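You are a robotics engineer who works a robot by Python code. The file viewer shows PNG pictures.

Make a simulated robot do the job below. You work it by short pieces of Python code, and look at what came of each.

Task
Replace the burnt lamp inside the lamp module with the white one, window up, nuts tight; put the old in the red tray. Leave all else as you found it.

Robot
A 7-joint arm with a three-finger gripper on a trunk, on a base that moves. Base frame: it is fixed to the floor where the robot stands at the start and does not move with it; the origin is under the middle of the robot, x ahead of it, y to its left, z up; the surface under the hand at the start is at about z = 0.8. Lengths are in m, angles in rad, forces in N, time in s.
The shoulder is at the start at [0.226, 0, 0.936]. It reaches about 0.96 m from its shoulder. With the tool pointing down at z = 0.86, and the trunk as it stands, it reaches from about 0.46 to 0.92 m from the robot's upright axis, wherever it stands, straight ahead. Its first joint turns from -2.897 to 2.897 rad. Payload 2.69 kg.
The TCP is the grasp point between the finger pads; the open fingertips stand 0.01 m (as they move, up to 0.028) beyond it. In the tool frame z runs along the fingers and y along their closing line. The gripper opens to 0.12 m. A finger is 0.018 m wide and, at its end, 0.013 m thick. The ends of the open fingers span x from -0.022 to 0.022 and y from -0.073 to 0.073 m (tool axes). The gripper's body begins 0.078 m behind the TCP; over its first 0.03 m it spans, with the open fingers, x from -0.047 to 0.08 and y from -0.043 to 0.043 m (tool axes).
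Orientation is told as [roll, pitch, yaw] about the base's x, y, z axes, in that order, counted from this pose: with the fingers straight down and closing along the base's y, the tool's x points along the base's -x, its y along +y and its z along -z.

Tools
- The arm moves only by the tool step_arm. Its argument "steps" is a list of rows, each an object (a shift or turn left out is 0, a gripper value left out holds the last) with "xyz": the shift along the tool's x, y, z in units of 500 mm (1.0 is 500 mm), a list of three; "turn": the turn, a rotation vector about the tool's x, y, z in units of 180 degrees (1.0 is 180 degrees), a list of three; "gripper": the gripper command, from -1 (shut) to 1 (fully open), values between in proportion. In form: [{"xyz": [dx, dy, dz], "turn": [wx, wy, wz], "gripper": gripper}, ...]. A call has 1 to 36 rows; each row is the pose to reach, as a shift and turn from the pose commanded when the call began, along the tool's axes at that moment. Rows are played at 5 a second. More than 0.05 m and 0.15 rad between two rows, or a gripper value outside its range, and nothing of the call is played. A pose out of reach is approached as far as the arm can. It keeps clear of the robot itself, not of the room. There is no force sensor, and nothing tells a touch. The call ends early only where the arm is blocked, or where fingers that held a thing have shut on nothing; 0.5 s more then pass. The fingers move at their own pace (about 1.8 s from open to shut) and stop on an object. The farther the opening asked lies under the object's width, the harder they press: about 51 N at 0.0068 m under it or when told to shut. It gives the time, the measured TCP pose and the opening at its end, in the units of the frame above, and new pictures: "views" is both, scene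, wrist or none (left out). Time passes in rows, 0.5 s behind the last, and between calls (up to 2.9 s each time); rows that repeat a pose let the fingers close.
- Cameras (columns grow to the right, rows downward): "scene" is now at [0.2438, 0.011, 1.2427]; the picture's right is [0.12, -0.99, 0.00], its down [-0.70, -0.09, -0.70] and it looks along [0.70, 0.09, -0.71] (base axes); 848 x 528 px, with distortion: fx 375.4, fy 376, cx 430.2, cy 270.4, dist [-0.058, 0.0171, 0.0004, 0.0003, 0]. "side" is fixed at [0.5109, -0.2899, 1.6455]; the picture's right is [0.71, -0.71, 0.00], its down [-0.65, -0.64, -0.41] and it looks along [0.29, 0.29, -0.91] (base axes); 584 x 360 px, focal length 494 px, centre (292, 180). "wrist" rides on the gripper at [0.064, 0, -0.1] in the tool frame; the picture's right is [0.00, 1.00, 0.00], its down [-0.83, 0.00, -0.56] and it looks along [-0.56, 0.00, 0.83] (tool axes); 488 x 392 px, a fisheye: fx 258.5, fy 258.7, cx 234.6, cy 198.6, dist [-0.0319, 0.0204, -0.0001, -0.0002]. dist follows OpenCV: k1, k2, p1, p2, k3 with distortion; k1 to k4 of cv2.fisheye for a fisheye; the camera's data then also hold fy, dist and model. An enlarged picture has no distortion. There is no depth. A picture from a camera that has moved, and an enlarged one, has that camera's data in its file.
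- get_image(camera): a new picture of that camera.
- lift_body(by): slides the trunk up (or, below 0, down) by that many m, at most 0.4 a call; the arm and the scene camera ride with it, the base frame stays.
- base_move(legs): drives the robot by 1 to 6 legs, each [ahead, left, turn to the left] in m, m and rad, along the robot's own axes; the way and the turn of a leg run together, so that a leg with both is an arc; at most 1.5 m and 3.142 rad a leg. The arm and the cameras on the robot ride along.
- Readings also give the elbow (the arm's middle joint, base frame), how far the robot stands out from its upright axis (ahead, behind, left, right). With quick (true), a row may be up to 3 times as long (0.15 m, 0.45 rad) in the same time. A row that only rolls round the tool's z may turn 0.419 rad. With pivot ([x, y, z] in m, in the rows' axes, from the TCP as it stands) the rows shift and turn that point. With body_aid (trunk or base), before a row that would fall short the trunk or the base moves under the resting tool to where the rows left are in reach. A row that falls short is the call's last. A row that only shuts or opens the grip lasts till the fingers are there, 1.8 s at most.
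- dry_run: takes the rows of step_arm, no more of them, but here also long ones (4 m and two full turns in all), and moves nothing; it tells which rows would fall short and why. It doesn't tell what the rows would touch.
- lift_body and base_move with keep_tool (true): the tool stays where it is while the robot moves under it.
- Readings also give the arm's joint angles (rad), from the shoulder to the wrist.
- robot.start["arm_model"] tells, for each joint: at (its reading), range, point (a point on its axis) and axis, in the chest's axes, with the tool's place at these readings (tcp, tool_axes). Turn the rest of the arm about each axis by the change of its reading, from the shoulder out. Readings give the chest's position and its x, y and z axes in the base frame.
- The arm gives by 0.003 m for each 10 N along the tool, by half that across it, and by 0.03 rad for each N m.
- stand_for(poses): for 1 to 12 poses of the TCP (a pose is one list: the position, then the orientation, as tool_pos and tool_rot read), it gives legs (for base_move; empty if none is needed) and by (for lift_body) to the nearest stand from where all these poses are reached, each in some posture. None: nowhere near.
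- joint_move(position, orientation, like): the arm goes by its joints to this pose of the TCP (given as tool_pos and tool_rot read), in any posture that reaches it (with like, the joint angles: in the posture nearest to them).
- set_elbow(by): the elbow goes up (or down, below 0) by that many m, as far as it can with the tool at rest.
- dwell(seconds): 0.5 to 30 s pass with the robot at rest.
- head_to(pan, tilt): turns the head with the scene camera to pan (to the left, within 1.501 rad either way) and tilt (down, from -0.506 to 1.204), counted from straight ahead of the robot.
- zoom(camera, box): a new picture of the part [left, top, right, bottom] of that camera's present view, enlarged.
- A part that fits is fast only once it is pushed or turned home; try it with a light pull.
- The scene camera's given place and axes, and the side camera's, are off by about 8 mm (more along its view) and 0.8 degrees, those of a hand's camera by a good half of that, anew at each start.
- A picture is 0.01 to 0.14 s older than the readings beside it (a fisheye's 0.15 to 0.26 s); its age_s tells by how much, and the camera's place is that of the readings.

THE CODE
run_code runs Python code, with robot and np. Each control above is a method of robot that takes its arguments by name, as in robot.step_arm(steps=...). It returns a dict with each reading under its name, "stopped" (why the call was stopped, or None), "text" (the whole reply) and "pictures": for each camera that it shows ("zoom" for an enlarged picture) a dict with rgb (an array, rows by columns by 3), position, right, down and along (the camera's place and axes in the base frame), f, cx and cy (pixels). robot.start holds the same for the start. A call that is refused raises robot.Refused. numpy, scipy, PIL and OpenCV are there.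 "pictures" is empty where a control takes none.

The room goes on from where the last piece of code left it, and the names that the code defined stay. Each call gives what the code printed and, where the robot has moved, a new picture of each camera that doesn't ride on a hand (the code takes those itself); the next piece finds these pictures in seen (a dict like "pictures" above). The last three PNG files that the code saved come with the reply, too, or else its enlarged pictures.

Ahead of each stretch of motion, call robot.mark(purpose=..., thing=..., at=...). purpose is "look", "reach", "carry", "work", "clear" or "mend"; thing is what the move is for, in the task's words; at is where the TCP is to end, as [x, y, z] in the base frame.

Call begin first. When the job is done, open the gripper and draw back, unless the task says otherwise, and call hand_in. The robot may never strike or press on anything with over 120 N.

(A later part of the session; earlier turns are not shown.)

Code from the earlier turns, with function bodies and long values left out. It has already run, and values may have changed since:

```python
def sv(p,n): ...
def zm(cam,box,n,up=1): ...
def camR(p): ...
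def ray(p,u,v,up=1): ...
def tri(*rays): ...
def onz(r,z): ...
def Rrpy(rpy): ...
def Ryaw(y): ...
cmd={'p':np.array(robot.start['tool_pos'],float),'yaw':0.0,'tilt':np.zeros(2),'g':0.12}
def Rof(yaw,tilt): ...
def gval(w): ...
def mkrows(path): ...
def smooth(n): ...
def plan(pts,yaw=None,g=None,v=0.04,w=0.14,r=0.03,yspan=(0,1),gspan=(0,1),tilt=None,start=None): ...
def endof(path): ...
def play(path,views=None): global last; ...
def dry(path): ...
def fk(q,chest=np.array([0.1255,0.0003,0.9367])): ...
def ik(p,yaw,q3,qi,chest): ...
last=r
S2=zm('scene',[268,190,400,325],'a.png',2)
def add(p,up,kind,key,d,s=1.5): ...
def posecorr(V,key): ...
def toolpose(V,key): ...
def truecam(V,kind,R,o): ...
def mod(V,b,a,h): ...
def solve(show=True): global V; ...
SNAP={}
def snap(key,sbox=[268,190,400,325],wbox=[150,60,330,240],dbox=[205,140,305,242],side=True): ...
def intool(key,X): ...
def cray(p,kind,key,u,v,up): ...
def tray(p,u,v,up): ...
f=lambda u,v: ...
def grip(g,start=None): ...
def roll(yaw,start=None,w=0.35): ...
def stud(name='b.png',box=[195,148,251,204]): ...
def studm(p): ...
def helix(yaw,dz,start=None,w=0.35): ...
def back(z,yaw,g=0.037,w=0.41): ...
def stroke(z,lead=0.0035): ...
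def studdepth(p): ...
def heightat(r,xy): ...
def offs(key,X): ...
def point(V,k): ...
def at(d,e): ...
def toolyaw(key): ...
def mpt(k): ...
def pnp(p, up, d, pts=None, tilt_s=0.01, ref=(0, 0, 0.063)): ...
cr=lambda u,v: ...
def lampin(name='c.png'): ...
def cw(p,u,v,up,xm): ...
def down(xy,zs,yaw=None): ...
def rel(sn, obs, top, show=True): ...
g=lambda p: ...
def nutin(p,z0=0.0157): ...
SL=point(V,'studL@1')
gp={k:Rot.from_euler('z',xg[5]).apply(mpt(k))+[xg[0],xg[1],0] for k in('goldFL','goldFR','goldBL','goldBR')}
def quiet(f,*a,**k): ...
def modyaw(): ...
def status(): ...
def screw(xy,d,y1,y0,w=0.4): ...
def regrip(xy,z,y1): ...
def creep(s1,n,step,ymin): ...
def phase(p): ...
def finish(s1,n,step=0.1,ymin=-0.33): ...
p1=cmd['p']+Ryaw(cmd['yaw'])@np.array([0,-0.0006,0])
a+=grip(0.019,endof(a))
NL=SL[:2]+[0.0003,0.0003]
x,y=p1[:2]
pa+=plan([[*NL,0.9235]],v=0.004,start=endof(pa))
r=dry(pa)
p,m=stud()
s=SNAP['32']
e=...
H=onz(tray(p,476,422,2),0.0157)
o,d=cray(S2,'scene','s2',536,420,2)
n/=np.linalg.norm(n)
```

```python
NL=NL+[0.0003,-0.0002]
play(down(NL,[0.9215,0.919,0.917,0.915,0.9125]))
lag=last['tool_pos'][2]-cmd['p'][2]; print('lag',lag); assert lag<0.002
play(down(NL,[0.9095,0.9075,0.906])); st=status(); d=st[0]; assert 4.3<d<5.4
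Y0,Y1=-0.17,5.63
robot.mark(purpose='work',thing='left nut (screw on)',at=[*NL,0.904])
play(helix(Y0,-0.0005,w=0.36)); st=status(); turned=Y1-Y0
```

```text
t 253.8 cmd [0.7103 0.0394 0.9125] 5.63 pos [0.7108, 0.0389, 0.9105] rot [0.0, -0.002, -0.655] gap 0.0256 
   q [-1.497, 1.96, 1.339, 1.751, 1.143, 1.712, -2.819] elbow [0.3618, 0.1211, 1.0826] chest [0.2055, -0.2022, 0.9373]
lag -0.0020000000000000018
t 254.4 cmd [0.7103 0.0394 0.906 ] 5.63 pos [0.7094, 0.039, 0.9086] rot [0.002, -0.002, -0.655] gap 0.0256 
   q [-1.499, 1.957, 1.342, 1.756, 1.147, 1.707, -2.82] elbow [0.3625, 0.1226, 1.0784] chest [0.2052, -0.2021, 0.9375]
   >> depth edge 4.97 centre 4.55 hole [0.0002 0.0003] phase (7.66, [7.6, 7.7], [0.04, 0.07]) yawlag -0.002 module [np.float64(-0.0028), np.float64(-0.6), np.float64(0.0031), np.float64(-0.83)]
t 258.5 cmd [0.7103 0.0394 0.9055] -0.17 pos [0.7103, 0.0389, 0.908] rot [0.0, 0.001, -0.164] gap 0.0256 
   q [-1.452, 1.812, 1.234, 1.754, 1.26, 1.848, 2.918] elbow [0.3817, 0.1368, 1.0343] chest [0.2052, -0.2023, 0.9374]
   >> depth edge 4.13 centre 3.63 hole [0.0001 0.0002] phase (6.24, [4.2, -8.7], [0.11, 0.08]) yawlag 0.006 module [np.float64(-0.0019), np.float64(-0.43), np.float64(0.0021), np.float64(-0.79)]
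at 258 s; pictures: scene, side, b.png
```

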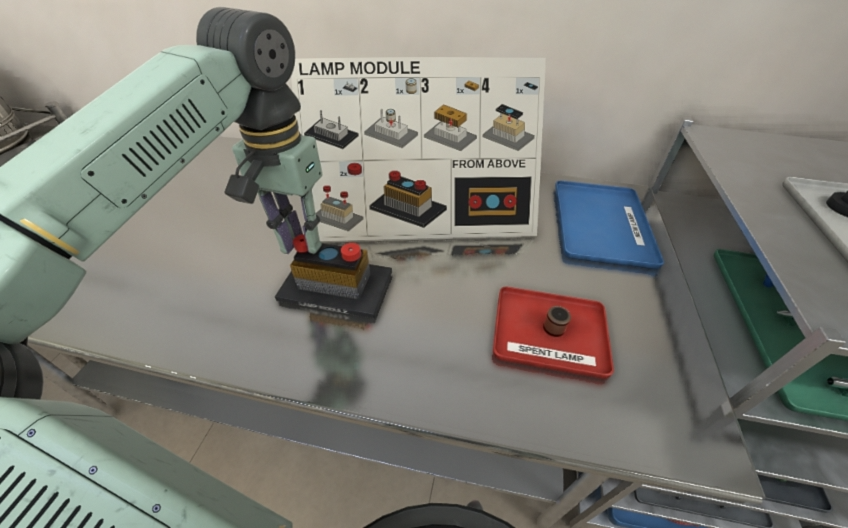

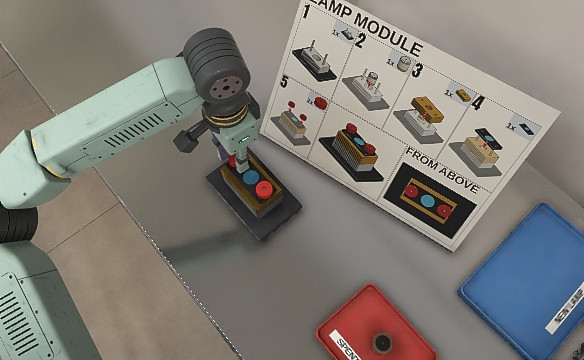

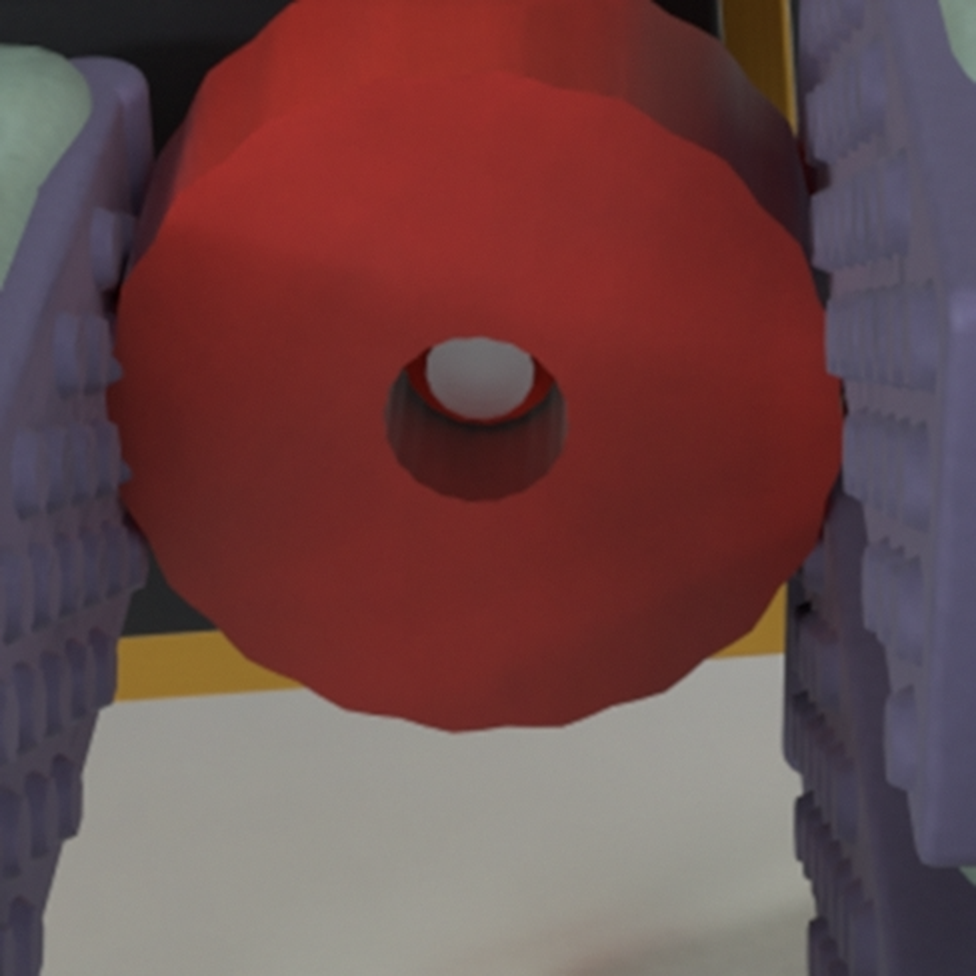

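```python
d=st[0]; ok=True
for k in range(3):
    if d<2.05: break
    screw(NL,d,Y1,Y0); turned+=Y1-Y0; st=status()
    ok=0.6<d-st[0]<1.25; d=st[0]
    if not ok: break
print(turned/2/np.pi); assert ok and d<1.5
robot.mark(purpose='work',thing='left nut (tighten)',at=[*NL,0.904])
regrip(NL,0.9056,3.55); s0=status()
a=helix(1.5,-0.0025,w=0.3); a+=[(a[-1][0],y,None,cmd['tilt']) for y in (1.38,1.26,1.14,1.02,0.9)]; play(a); s2=status()
```

```text
t 262.5 cmd [0.7103 0.0394 0.9078] 5.63 pos [0.7095, 0.0378, 0.9069] rot [0.001, 0.0, -0.65] gap 0.0365 
   q [-1.503, 1.981, 1.36, 1.756, 1.127, 1.686, -2.815] elbow [0.3603, 0.1167, 1.0862] chest [0.205, -0.2031, 0.9356]
t 266.9 cmd [0.7103 0.0394 0.9058] -0.17 pos [0.7105, 0.0391, 0.9064] rot [0.001, -0.002, -0.169] gap 0.026 
   q [-1.456, 1.812, 1.236, 1.759, 1.264, 1.84, 2.92] elbow [0.3792, 0.1371, 1.0351] chest [0.2057, -0.2029, 0.9365]
   >> depth edge 3.23 centre 3.08 hole [0.0005 0.0002] phase (-4.25, [-4.2, -4.3], [0.16, 0.13]) yawlag 0.001 module [np.float64(-0.0018), np.float64(-0.62), np.float64(0.003), np.float64(-1.13)]
t 270.9 cmd [0.7103 0.0394 0.9069] 5.63 pos [0.7096, 0.038, 0.9074] rot [0.005, 0.001, -0.65] gap 0.0368 
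   q [-1.504, 1.97, 1.354, 1.763, 1.138, 1.689, -2.822] elbow [0.3621, 0.123, 1.0829] chest [0.2068, -0.2036, 0.9377]
t 275.3 cmd [0.7103 0.0394 0.9049] -0.17 pos [0.7102, 0.039, 0.9042] rot [0.004, 0.002, -0.174] gap 0.0262 
   q [-1.456, 1.815, 1.241, 1.759, 1.26, 1.84, 2.93] elbow [0.3774, 0.1381, 1.0363] chest [0.2067, -0.2037, 0.9374]
   >> depth edge 2.30 centre 2.29 hole [-0.0001  0.0002] phase (2.9, [1.0, 5.1], [0.08, 0.07]) yawlag -0.004 module [np.float64(-0.002), np.float64(0.21), np.float64(0.0024), np.float64(-0.38)]
t 279.4 cmd [0.7103 0.0394 0.9059] 5.63 pos [0.7103, 0.0394, 0.9037] rot [0.0, 0.0, -0.653] gap 0.0369 
   q [-1.501, 1.957, 1.349, 1.759, 1.147, 1.698, -2.82] elbow [0.3641, 0.1258, 1.0784] chest [0.2052, -0.2029, 0.9362]
t 283.8 cmd [0.7103 0.0394 0.9039] -0.17 pos [0.7093, 0.0391, 0.9036] rot [0.0, -0.004, -0.179] gap 0.026 
   q [-1.456, 1.796, 1.229, 1.763, 1.272, 1.848, 2.929] elbow [0.3817, 0.1375, 1.0287] chest [0.2049, -0.2022, 0.9361]
   >> depth edge 1.26 centre 1.27 hole [-0.0003  0.0001] phase (-6.54, [-6.4, -6.7], [0.13, 0.14]) yawlag -0.009 module [np.float64(-0.0018), np.float64(0.02), np.float64(0.0022), np.float64(-0.72)]
3.6923946797319718
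t 286.7 cmd [0.7103 0.0394 0.9056] 3.55 pos [0.7089, 0.0386, 0.9027] rot [0.003, -0.002, -2.728] gap 0.0369 
   q [-1.503, 1.96, 1.353, 1.759, 1.141, 1.695, -0.742] elbow [0.3646, 0.1252, 1.0807] chest [0.2049, -0.202, 0.9357]
t 287.9 cmd [0.7103 0.0394 0.9056] 3.55 pos [0.7086, 0.0389, 0.9028] rot [0.001, -0.002, -2.73] gap 0.0259 
   q [-1.503, 1.962, 1.354, 1.759, 1.141, 1.695, -0.742] elbow [0.3619, 0.1232, 1.0802] chest [0.2049, -0.2018, 0.9357]
   >> depth edge 1.98 centre 1.89 hole [0.0006 0.0003] phase (-8.63, [-6.9, 8.7], [0.05, 0.12]) yawlag 0.003 module [np.float64(-0.0022), np.float64(-0.12), np.float64(0.0031), np.float64(-0.2)]
t 291.1 cmd [0.7103 0.0394 0.9031] 0.9 pos [0.7094, 0.039, 0.9041] rot [-0.002, -0.003, 0.915] gap 0.0259 
   q [-1.478, 1.876, 1.29, 1.759, 1.211, 1.773, 1.864] elbow [0.373, 0.1318, 1.0553] chest [0.2046, -0.2022, 0.9358]
   >> depth edge 0.89 centre 0.86 hole [0.0004 0.0005] phase (5.17, [6.0, 4.6], [0.09, 0.13]) yawlag 0.015 module [np.float64(-0.0026), np.float64(-0.04), np.float64(0.0004), np.float64(-0.4)]
at 291 s; pictures: scene, side, b.png
```

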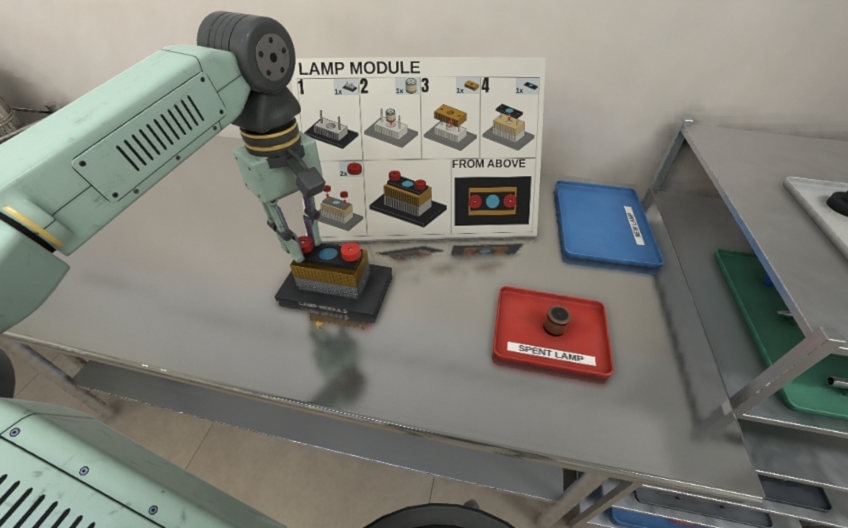

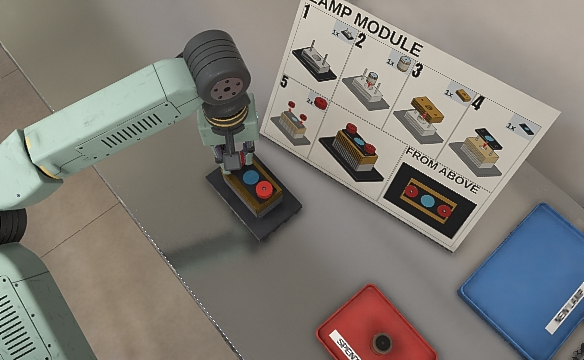

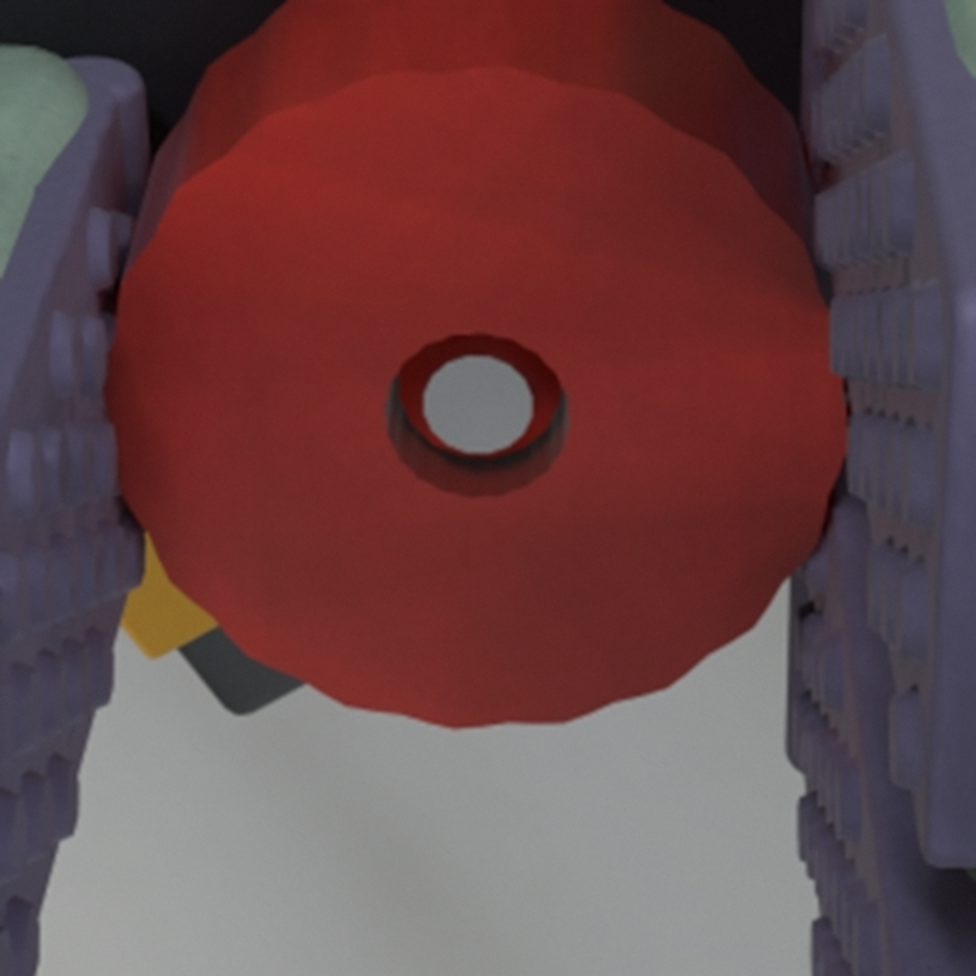

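```python
m0=s2[3][0]; n=0
for k in range(5):
    play([(np.array(cmd['p']),cmd['yaw']-0.18*f,None,cmd['tilt']) for f in (0.5,1)]); s3=status(); slip=(s3[1]-s2[1]+14)%18-14; print('slip',slip); s2=s3
    n=n+1 if slip<-6.5 else 0
    if n>=2 or abs(s3[3][0]-m0)>0.008: break
```

```text
t 291.8 cmd [0.7103 0.0394 0.9031] 0.72 pos [0.7092, 0.0388, 0.904] rot [-0.004, -0.002, 0.734] gap 0.0257 
   q [-1.473, 1.855, 1.274, 1.761, 1.227, 1.792, 2.033] elbow [0.3706, 0.134, 1.0466] chest [0.2047, -0.2021, 0.9358]
   >> depth edge 0.89 centre 0.87 hole [-0.      0.0003] phase (-2.04, [-4.4, -1.3], [0.04, 0.11]) yawlag 0.014 module [np.float64(-0.0022), np.float64(-0.13), np.float64(0.0025), np.float64(-0.38)]
slip -7.21
t 292.5 cmd [0.7103 0.0394 0.9031] 0.54 pos [0.7089, 0.0386, 0.904] rot [-0.003, -0.002, 0.563] gap 0.0257 
   q [-1.468, 1.834, 1.258, 1.761, 1.241, 1.81, 2.201] elbow [0.3728, 0.1339, 1.0417] chest [0.2047, -0.2022, 0.9358]
   >> depth edge 0.87 centre 0.87 hole [-0.0004  0.0003] phase (-3.64, [3.0, -4.2], [0.04, 0.14]) yawlag 0.023 module [np.float64(-0.002), np.float64(0.02), np.float64(0.0016), np.float64(-0.44)]
slip -1.5999999999999996
t 293.2 cmd [0.7103 0.0394 0.9031] 0.36 pos [0.7099, 0.0386, 0.9032] rot [-0.001, 0.003, 0.373] gap 0.0257 
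   q [-1.475, 1.871, 1.288, 1.759, 1.213, 1.782, 2.402] elbow [0.372, 0.1315, 1.0525] chest [0.2046, -0.2022, 0.9358]
   >> depth edge 0.83 centre 0.81 hole [-0.0009  0.0002] phase (-8.67, [7.0, -7.5], [0.08, 0.14]) yawlag 0.013 module [np.float64(-0.0024), np.float64(0.01), np.float64(0.0016), np.float64(-0.36)]
slip -5.029999999999999
t 294.0 cmd [0.7103 0.0394 0.9031] 0.18 pos [0.7103, 0.0381, 0.9032] rot [-0.003, 0.001, 0.197] gap 0.0257 
   q [-1.47, 1.848, 1.271, 1.761, 1.232, 1.799, 2.571] elbow [0.3776, 0.1333, 1.0448] chest [0.2047, -0.202, 0.9358]
   >> depth edge 0.89 centre 0.87 hole [-0.0007  0.0001] phase (-1.16, [-1.4, -0.9], [0.11, 0.09]) yawlag 0.017 module [np.float64(-0.0025), np.float64(-0.18), np.float64(0.0029), np.float64(-0.38)]
slip -10.490000000000002
t 294.8 cmd [0.7103 0.0394 0.9031] 0.0 pos [0.7103, 0.0383, 0.9027] rot [-0.001, 0.005, 0.011] gap 0.0255 
   q [-1.463, 1.827, 1.257, 1.759, 1.246, 1.822, 2.749] elbow [0.3766, 0.136, 1.0386] chest [0.205, -0.202, 0.9358]
   >> depth edge 0.96 centre 0.96 hole [-0.0012 -0.0001] phase (8.72, [6.8, -8.2], [0.09, 0.16]) yawlag 0.011 module [np.float64(-0.0025), np.float64(0.0), np.float64(0.0027), np.float64(-0.38)]
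slip -8.119999999999997
at 295 s; pictures: scene, side, b.png
```

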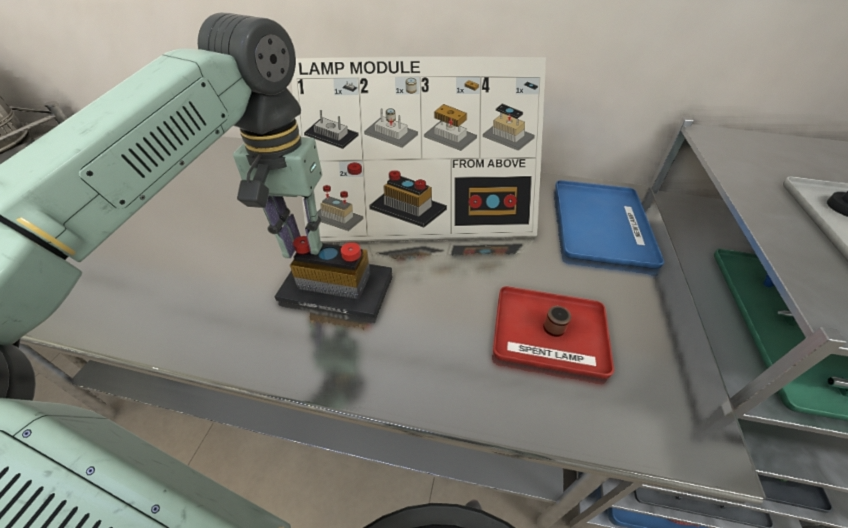

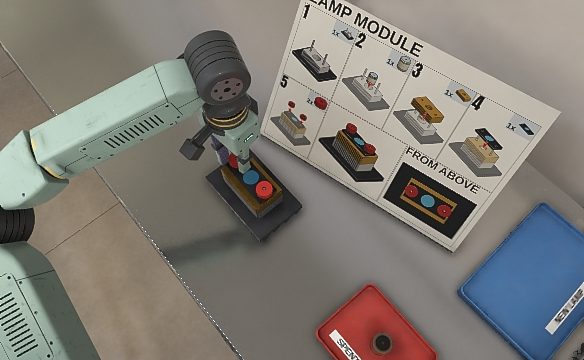

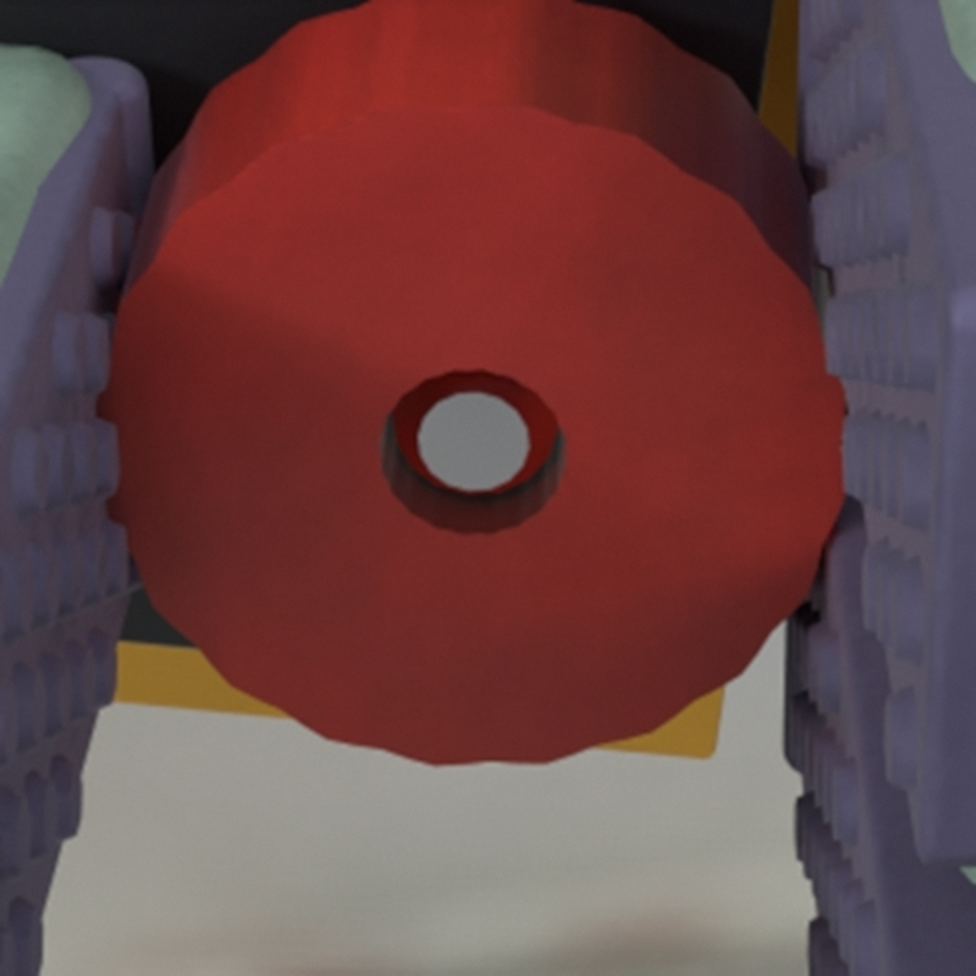

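```python
robot.mark(purpose='clear',thing='lamp module',at=[0.64,0.03,1.03])
a=grip(0.042); a+=plan([[*NL,0.97],[0.64,0.03,1.03]],g=0.12,v=0.028,r=0.03,gspan=(0.2,1))
r=dry(a); assert 'every row' in r['text']; play(a)
```

```text
would fall short: row 10 (row 10: the arm would meet the robot's body; short by 0.005 m and 0.0 rad; another posture of the arm reaches the last pose; with body_aid the robot looks for a place from which the rows are in reach)
Traceback (most recent call last):
  File "code95", line 3, in <module>
    r=dry(a); assert 'every row' in r['text']; play(a)
                     ^^^^^^^^^^^^^^^^^^^^^^^^
AssertionError
at 295 s; pictures: scene, side
```

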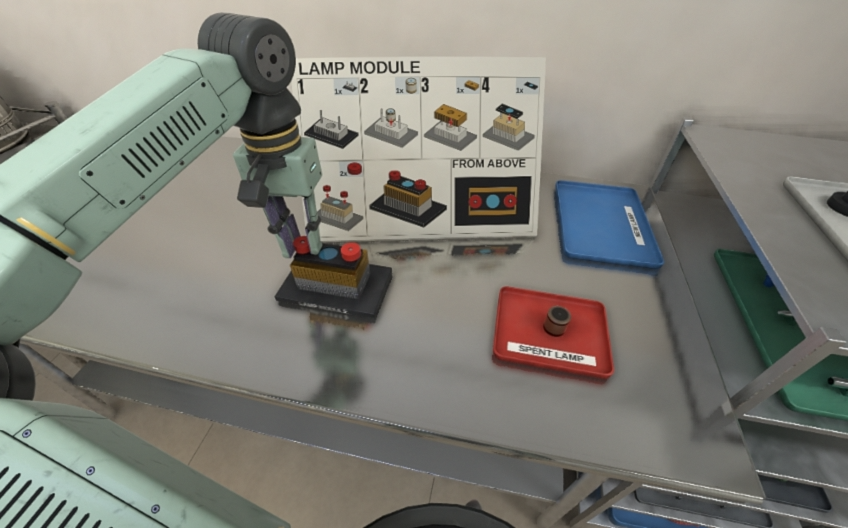

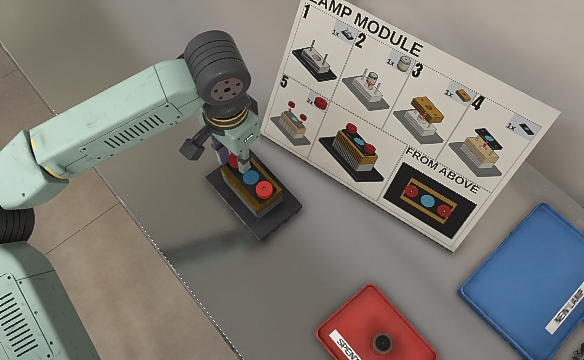

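```python
p=zm('scene',[268,190,400,325],'a.png',2); q=zm('scene',[480,170,680,390],'b.png',1.5); w=zm('side',[200,135,310,235],'c.png',2)
c=point(V,'ctr@1'); print(modyaw())
```

```text
[np.float64(-0.0026), np.float64(0.0), np.float64(0.0027), np.float64(-0.38)]
at 295 s; pictures: a.png, b.png, c.png
```

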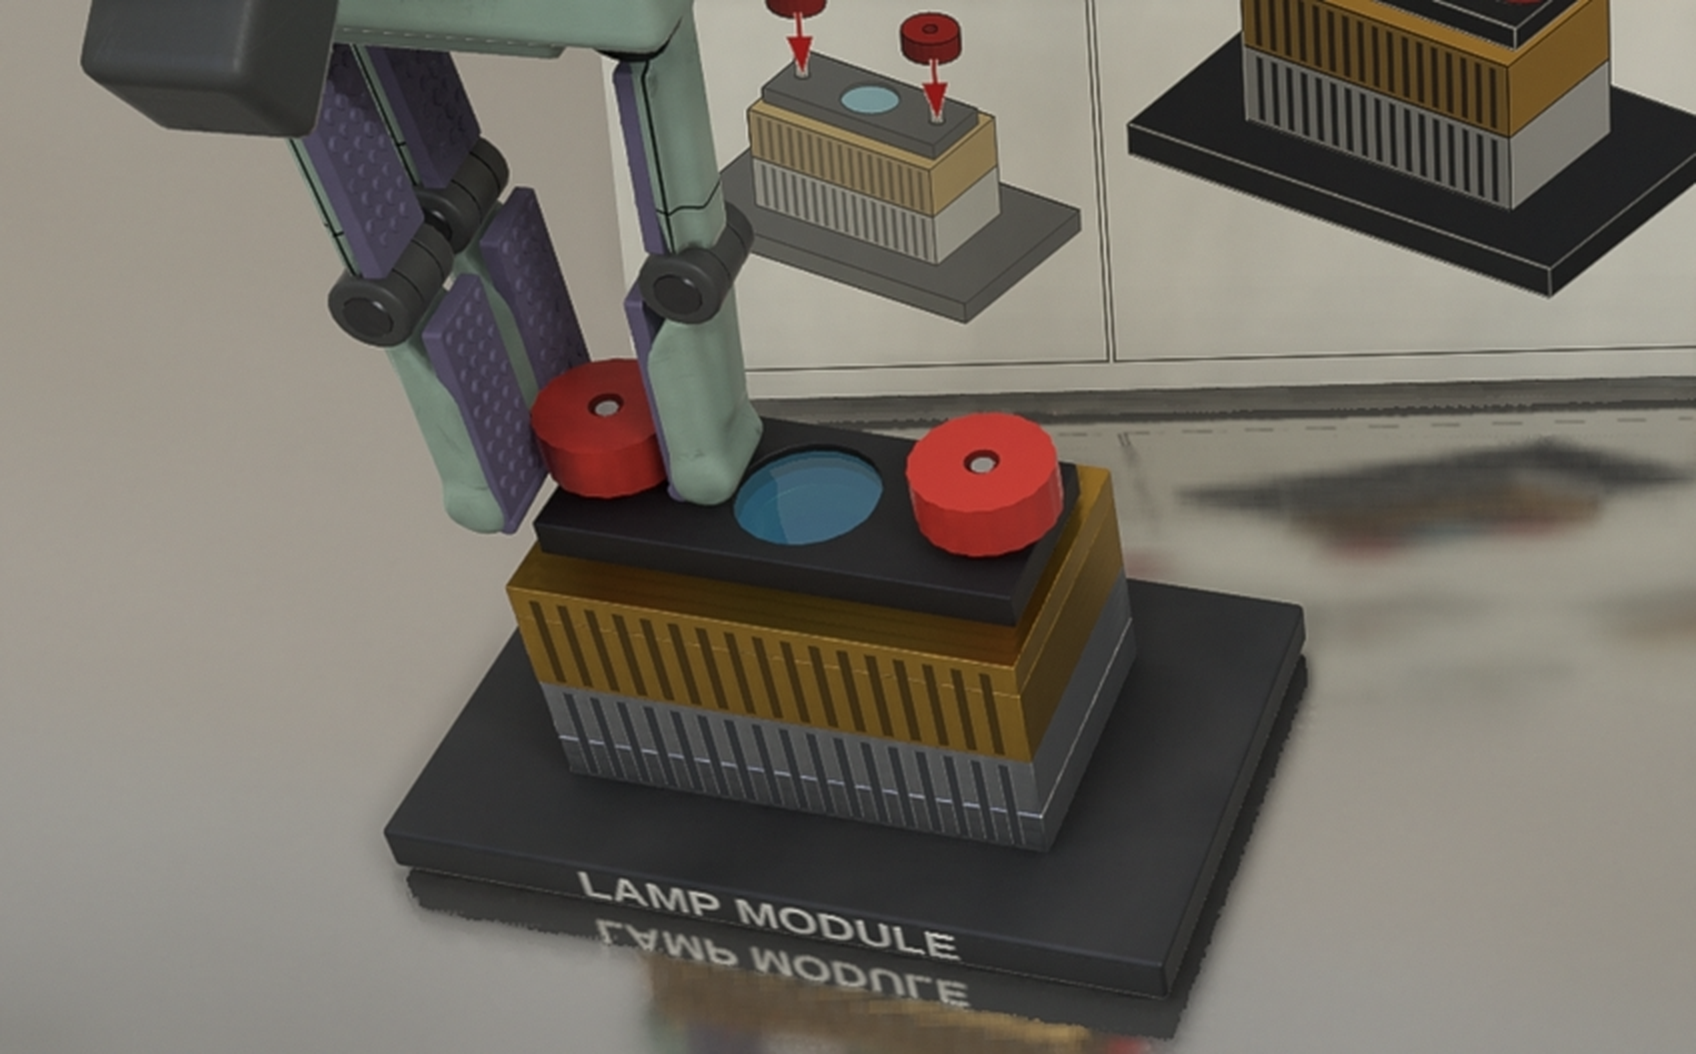

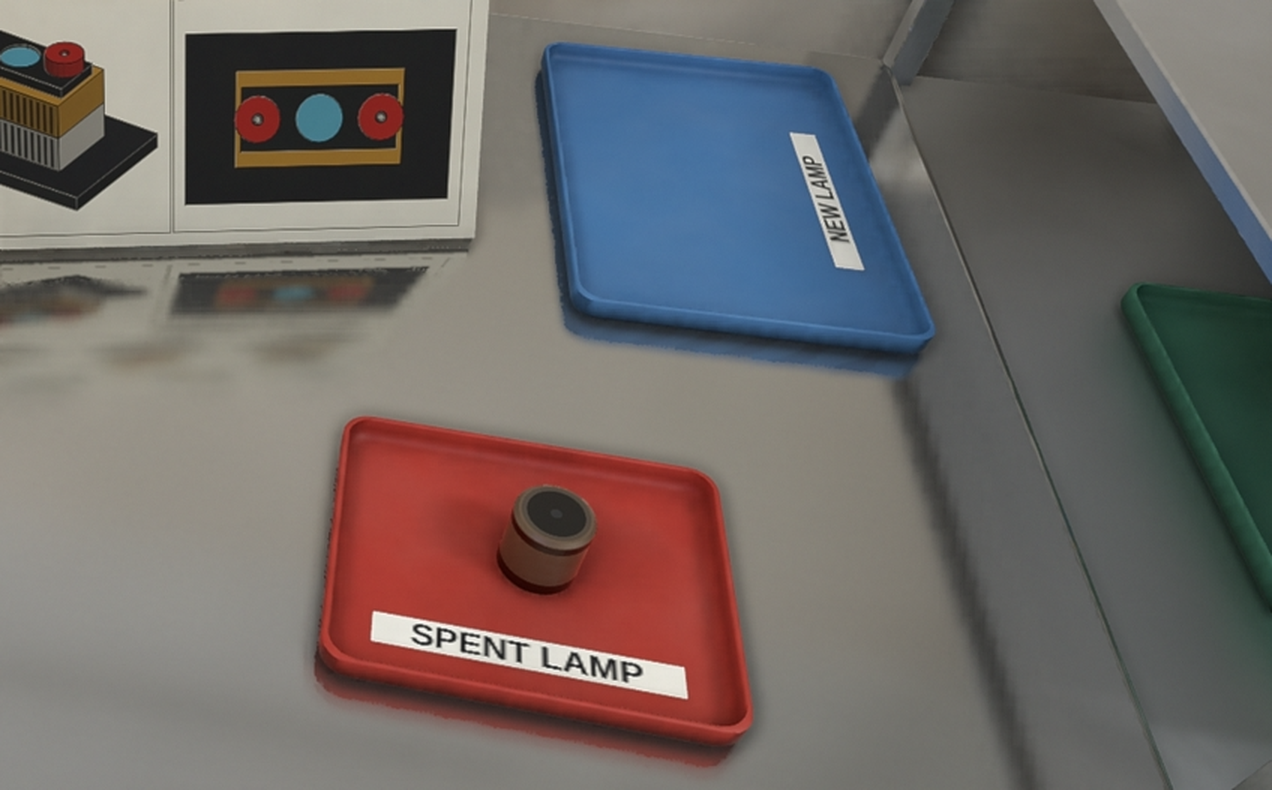

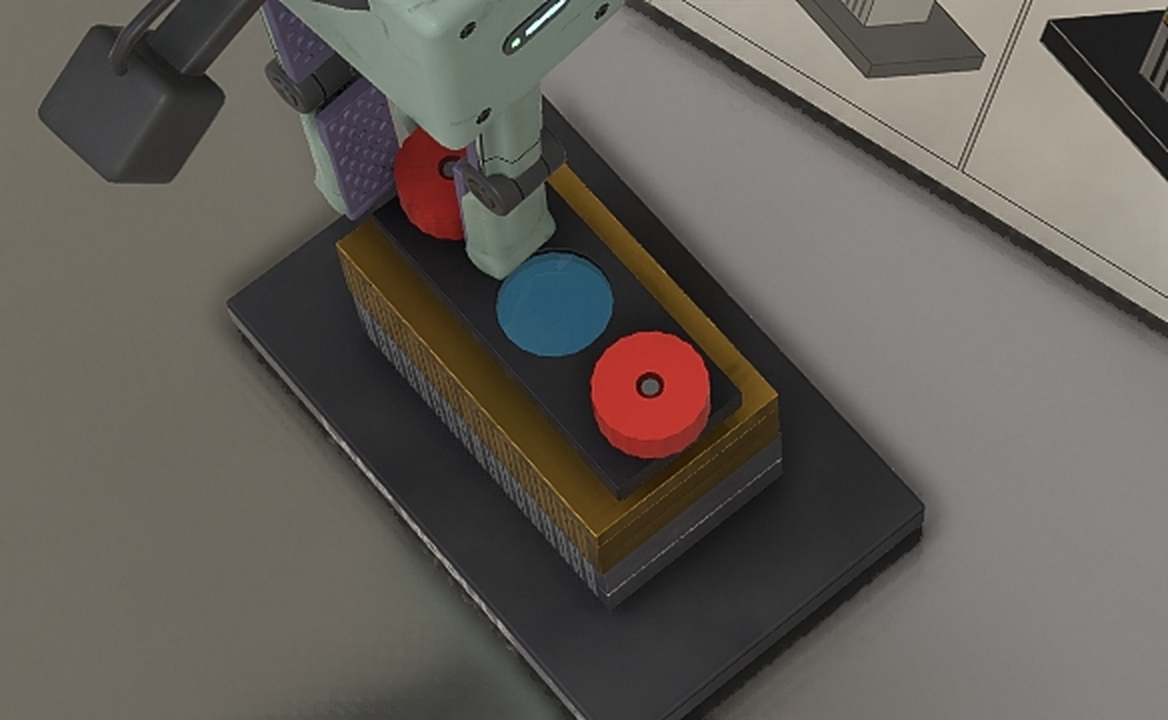

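```python
ok=None
for end in ([0.68,-0.03,1.03],[0.69,0.0,1.03],[NL[0],NL[1],1.02]):
    a=grip(0.042)
    pts=[[*NL,0.97],end] if abs(end[0]-NL[0])>1e-6 else [end]
    a+=plan(pts,g=0.12,v=0.028,r=0.03,gspan=(0.3,1))
    r=dry(a)
    if 'every row' in r['text']:
        ok=end;break
print(ok)
if ok is not None:
    robot.mark(purpose='clear',thing='lamp module',at=[float(x) for x in ok])
    play(a)
    zm('scene',[268,190,400,325],'a.png',2)
    zm('side',[200,135,310,235],'c.png',2)
```

```text
every row is in reach
[0.68, -0.03, 1.03]
t 297.7 cmd [ 0.68 -0.03  1.03] 0.0 pos [0.6811, -0.0283, 1.0281] rot [0.0, -0.002, 0.0] gap 0.1198 
   q [-1.396, 1.979, 1.025, 1.705, 1.044, 2.002, 2.597] elbow [0.389, 0.1102, 1.0985] chest [0.2049, -0.202, 0.9363]
at 298 s; pictures: scene, side, a.png, c.png
```

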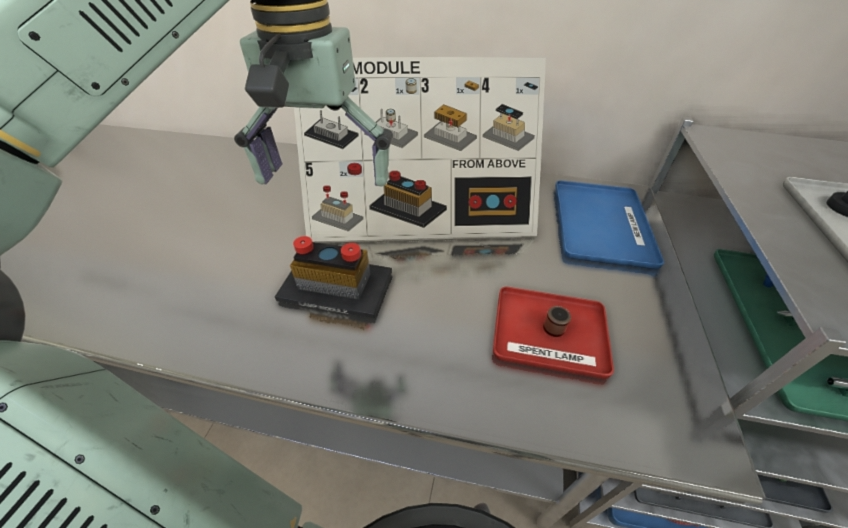

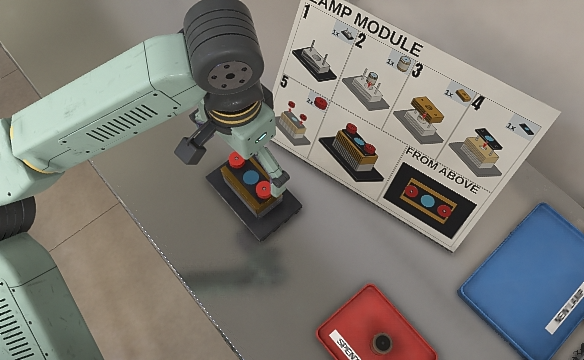

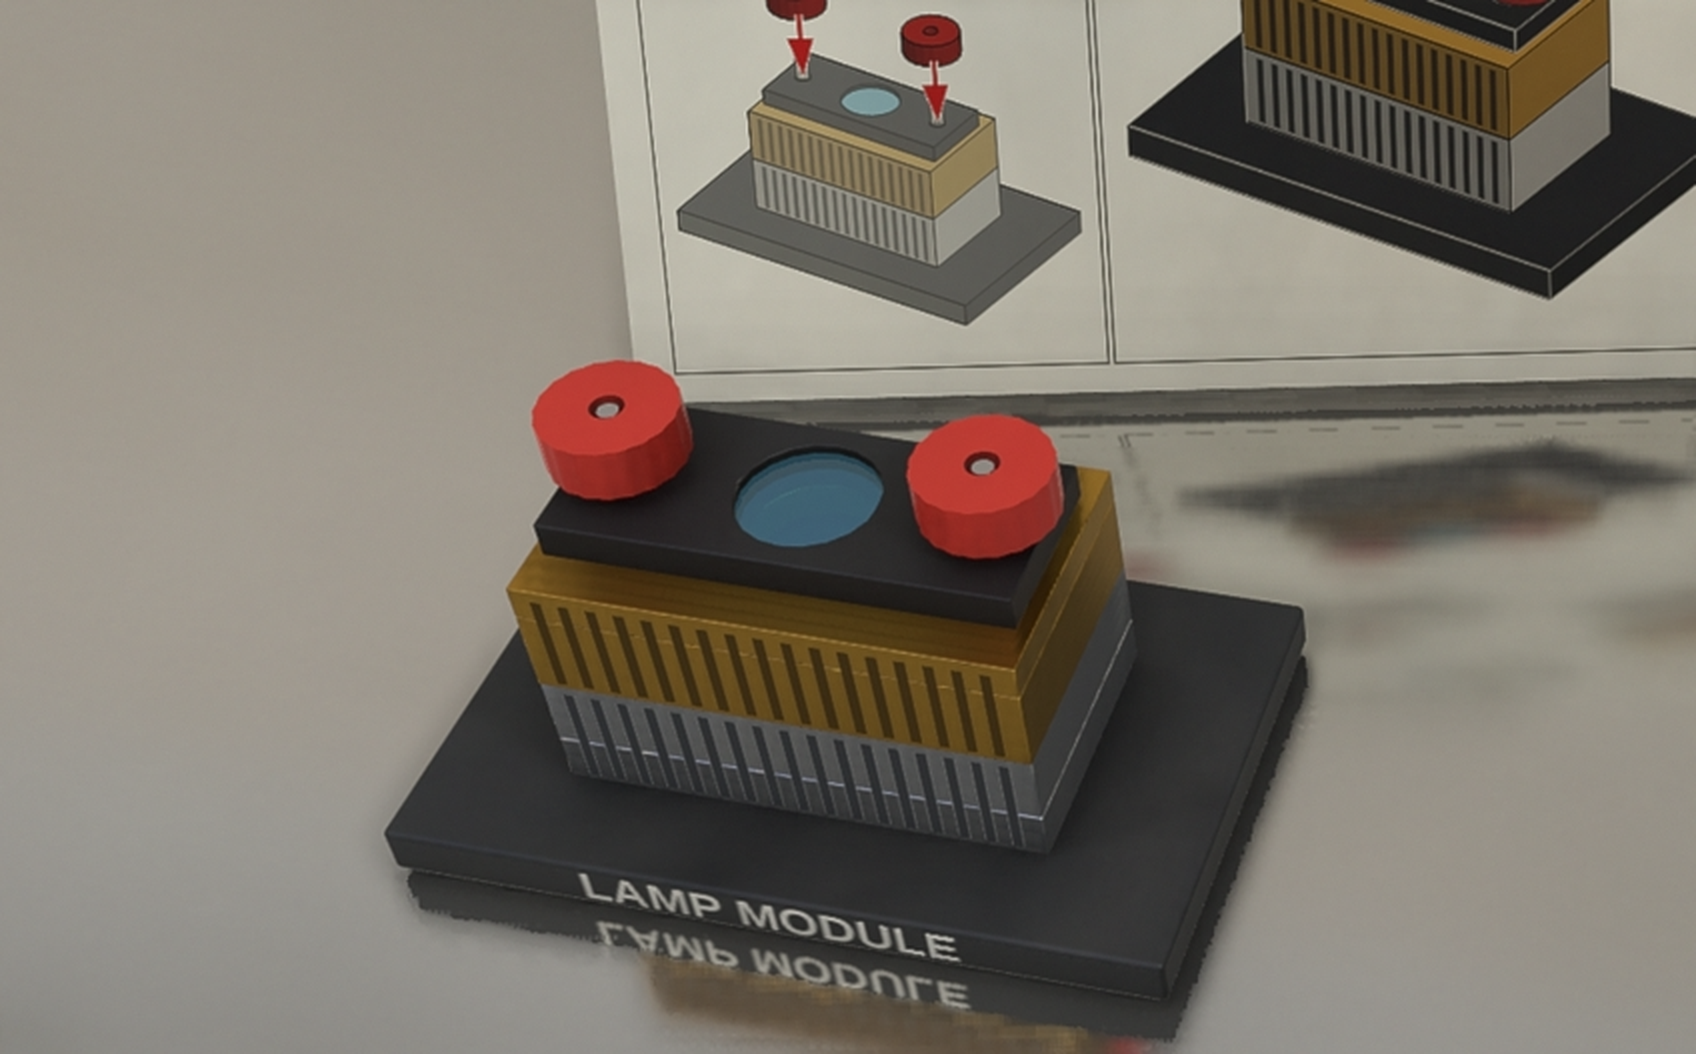

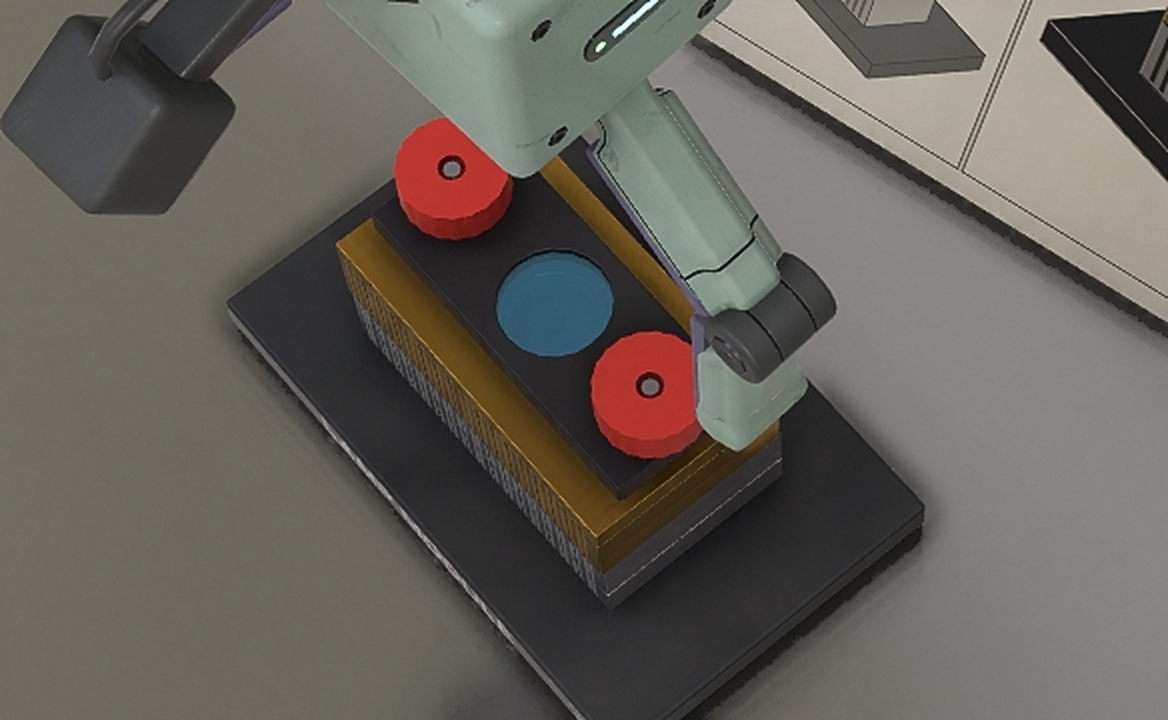

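Request:
hand_in()

```text
Handed in.
```

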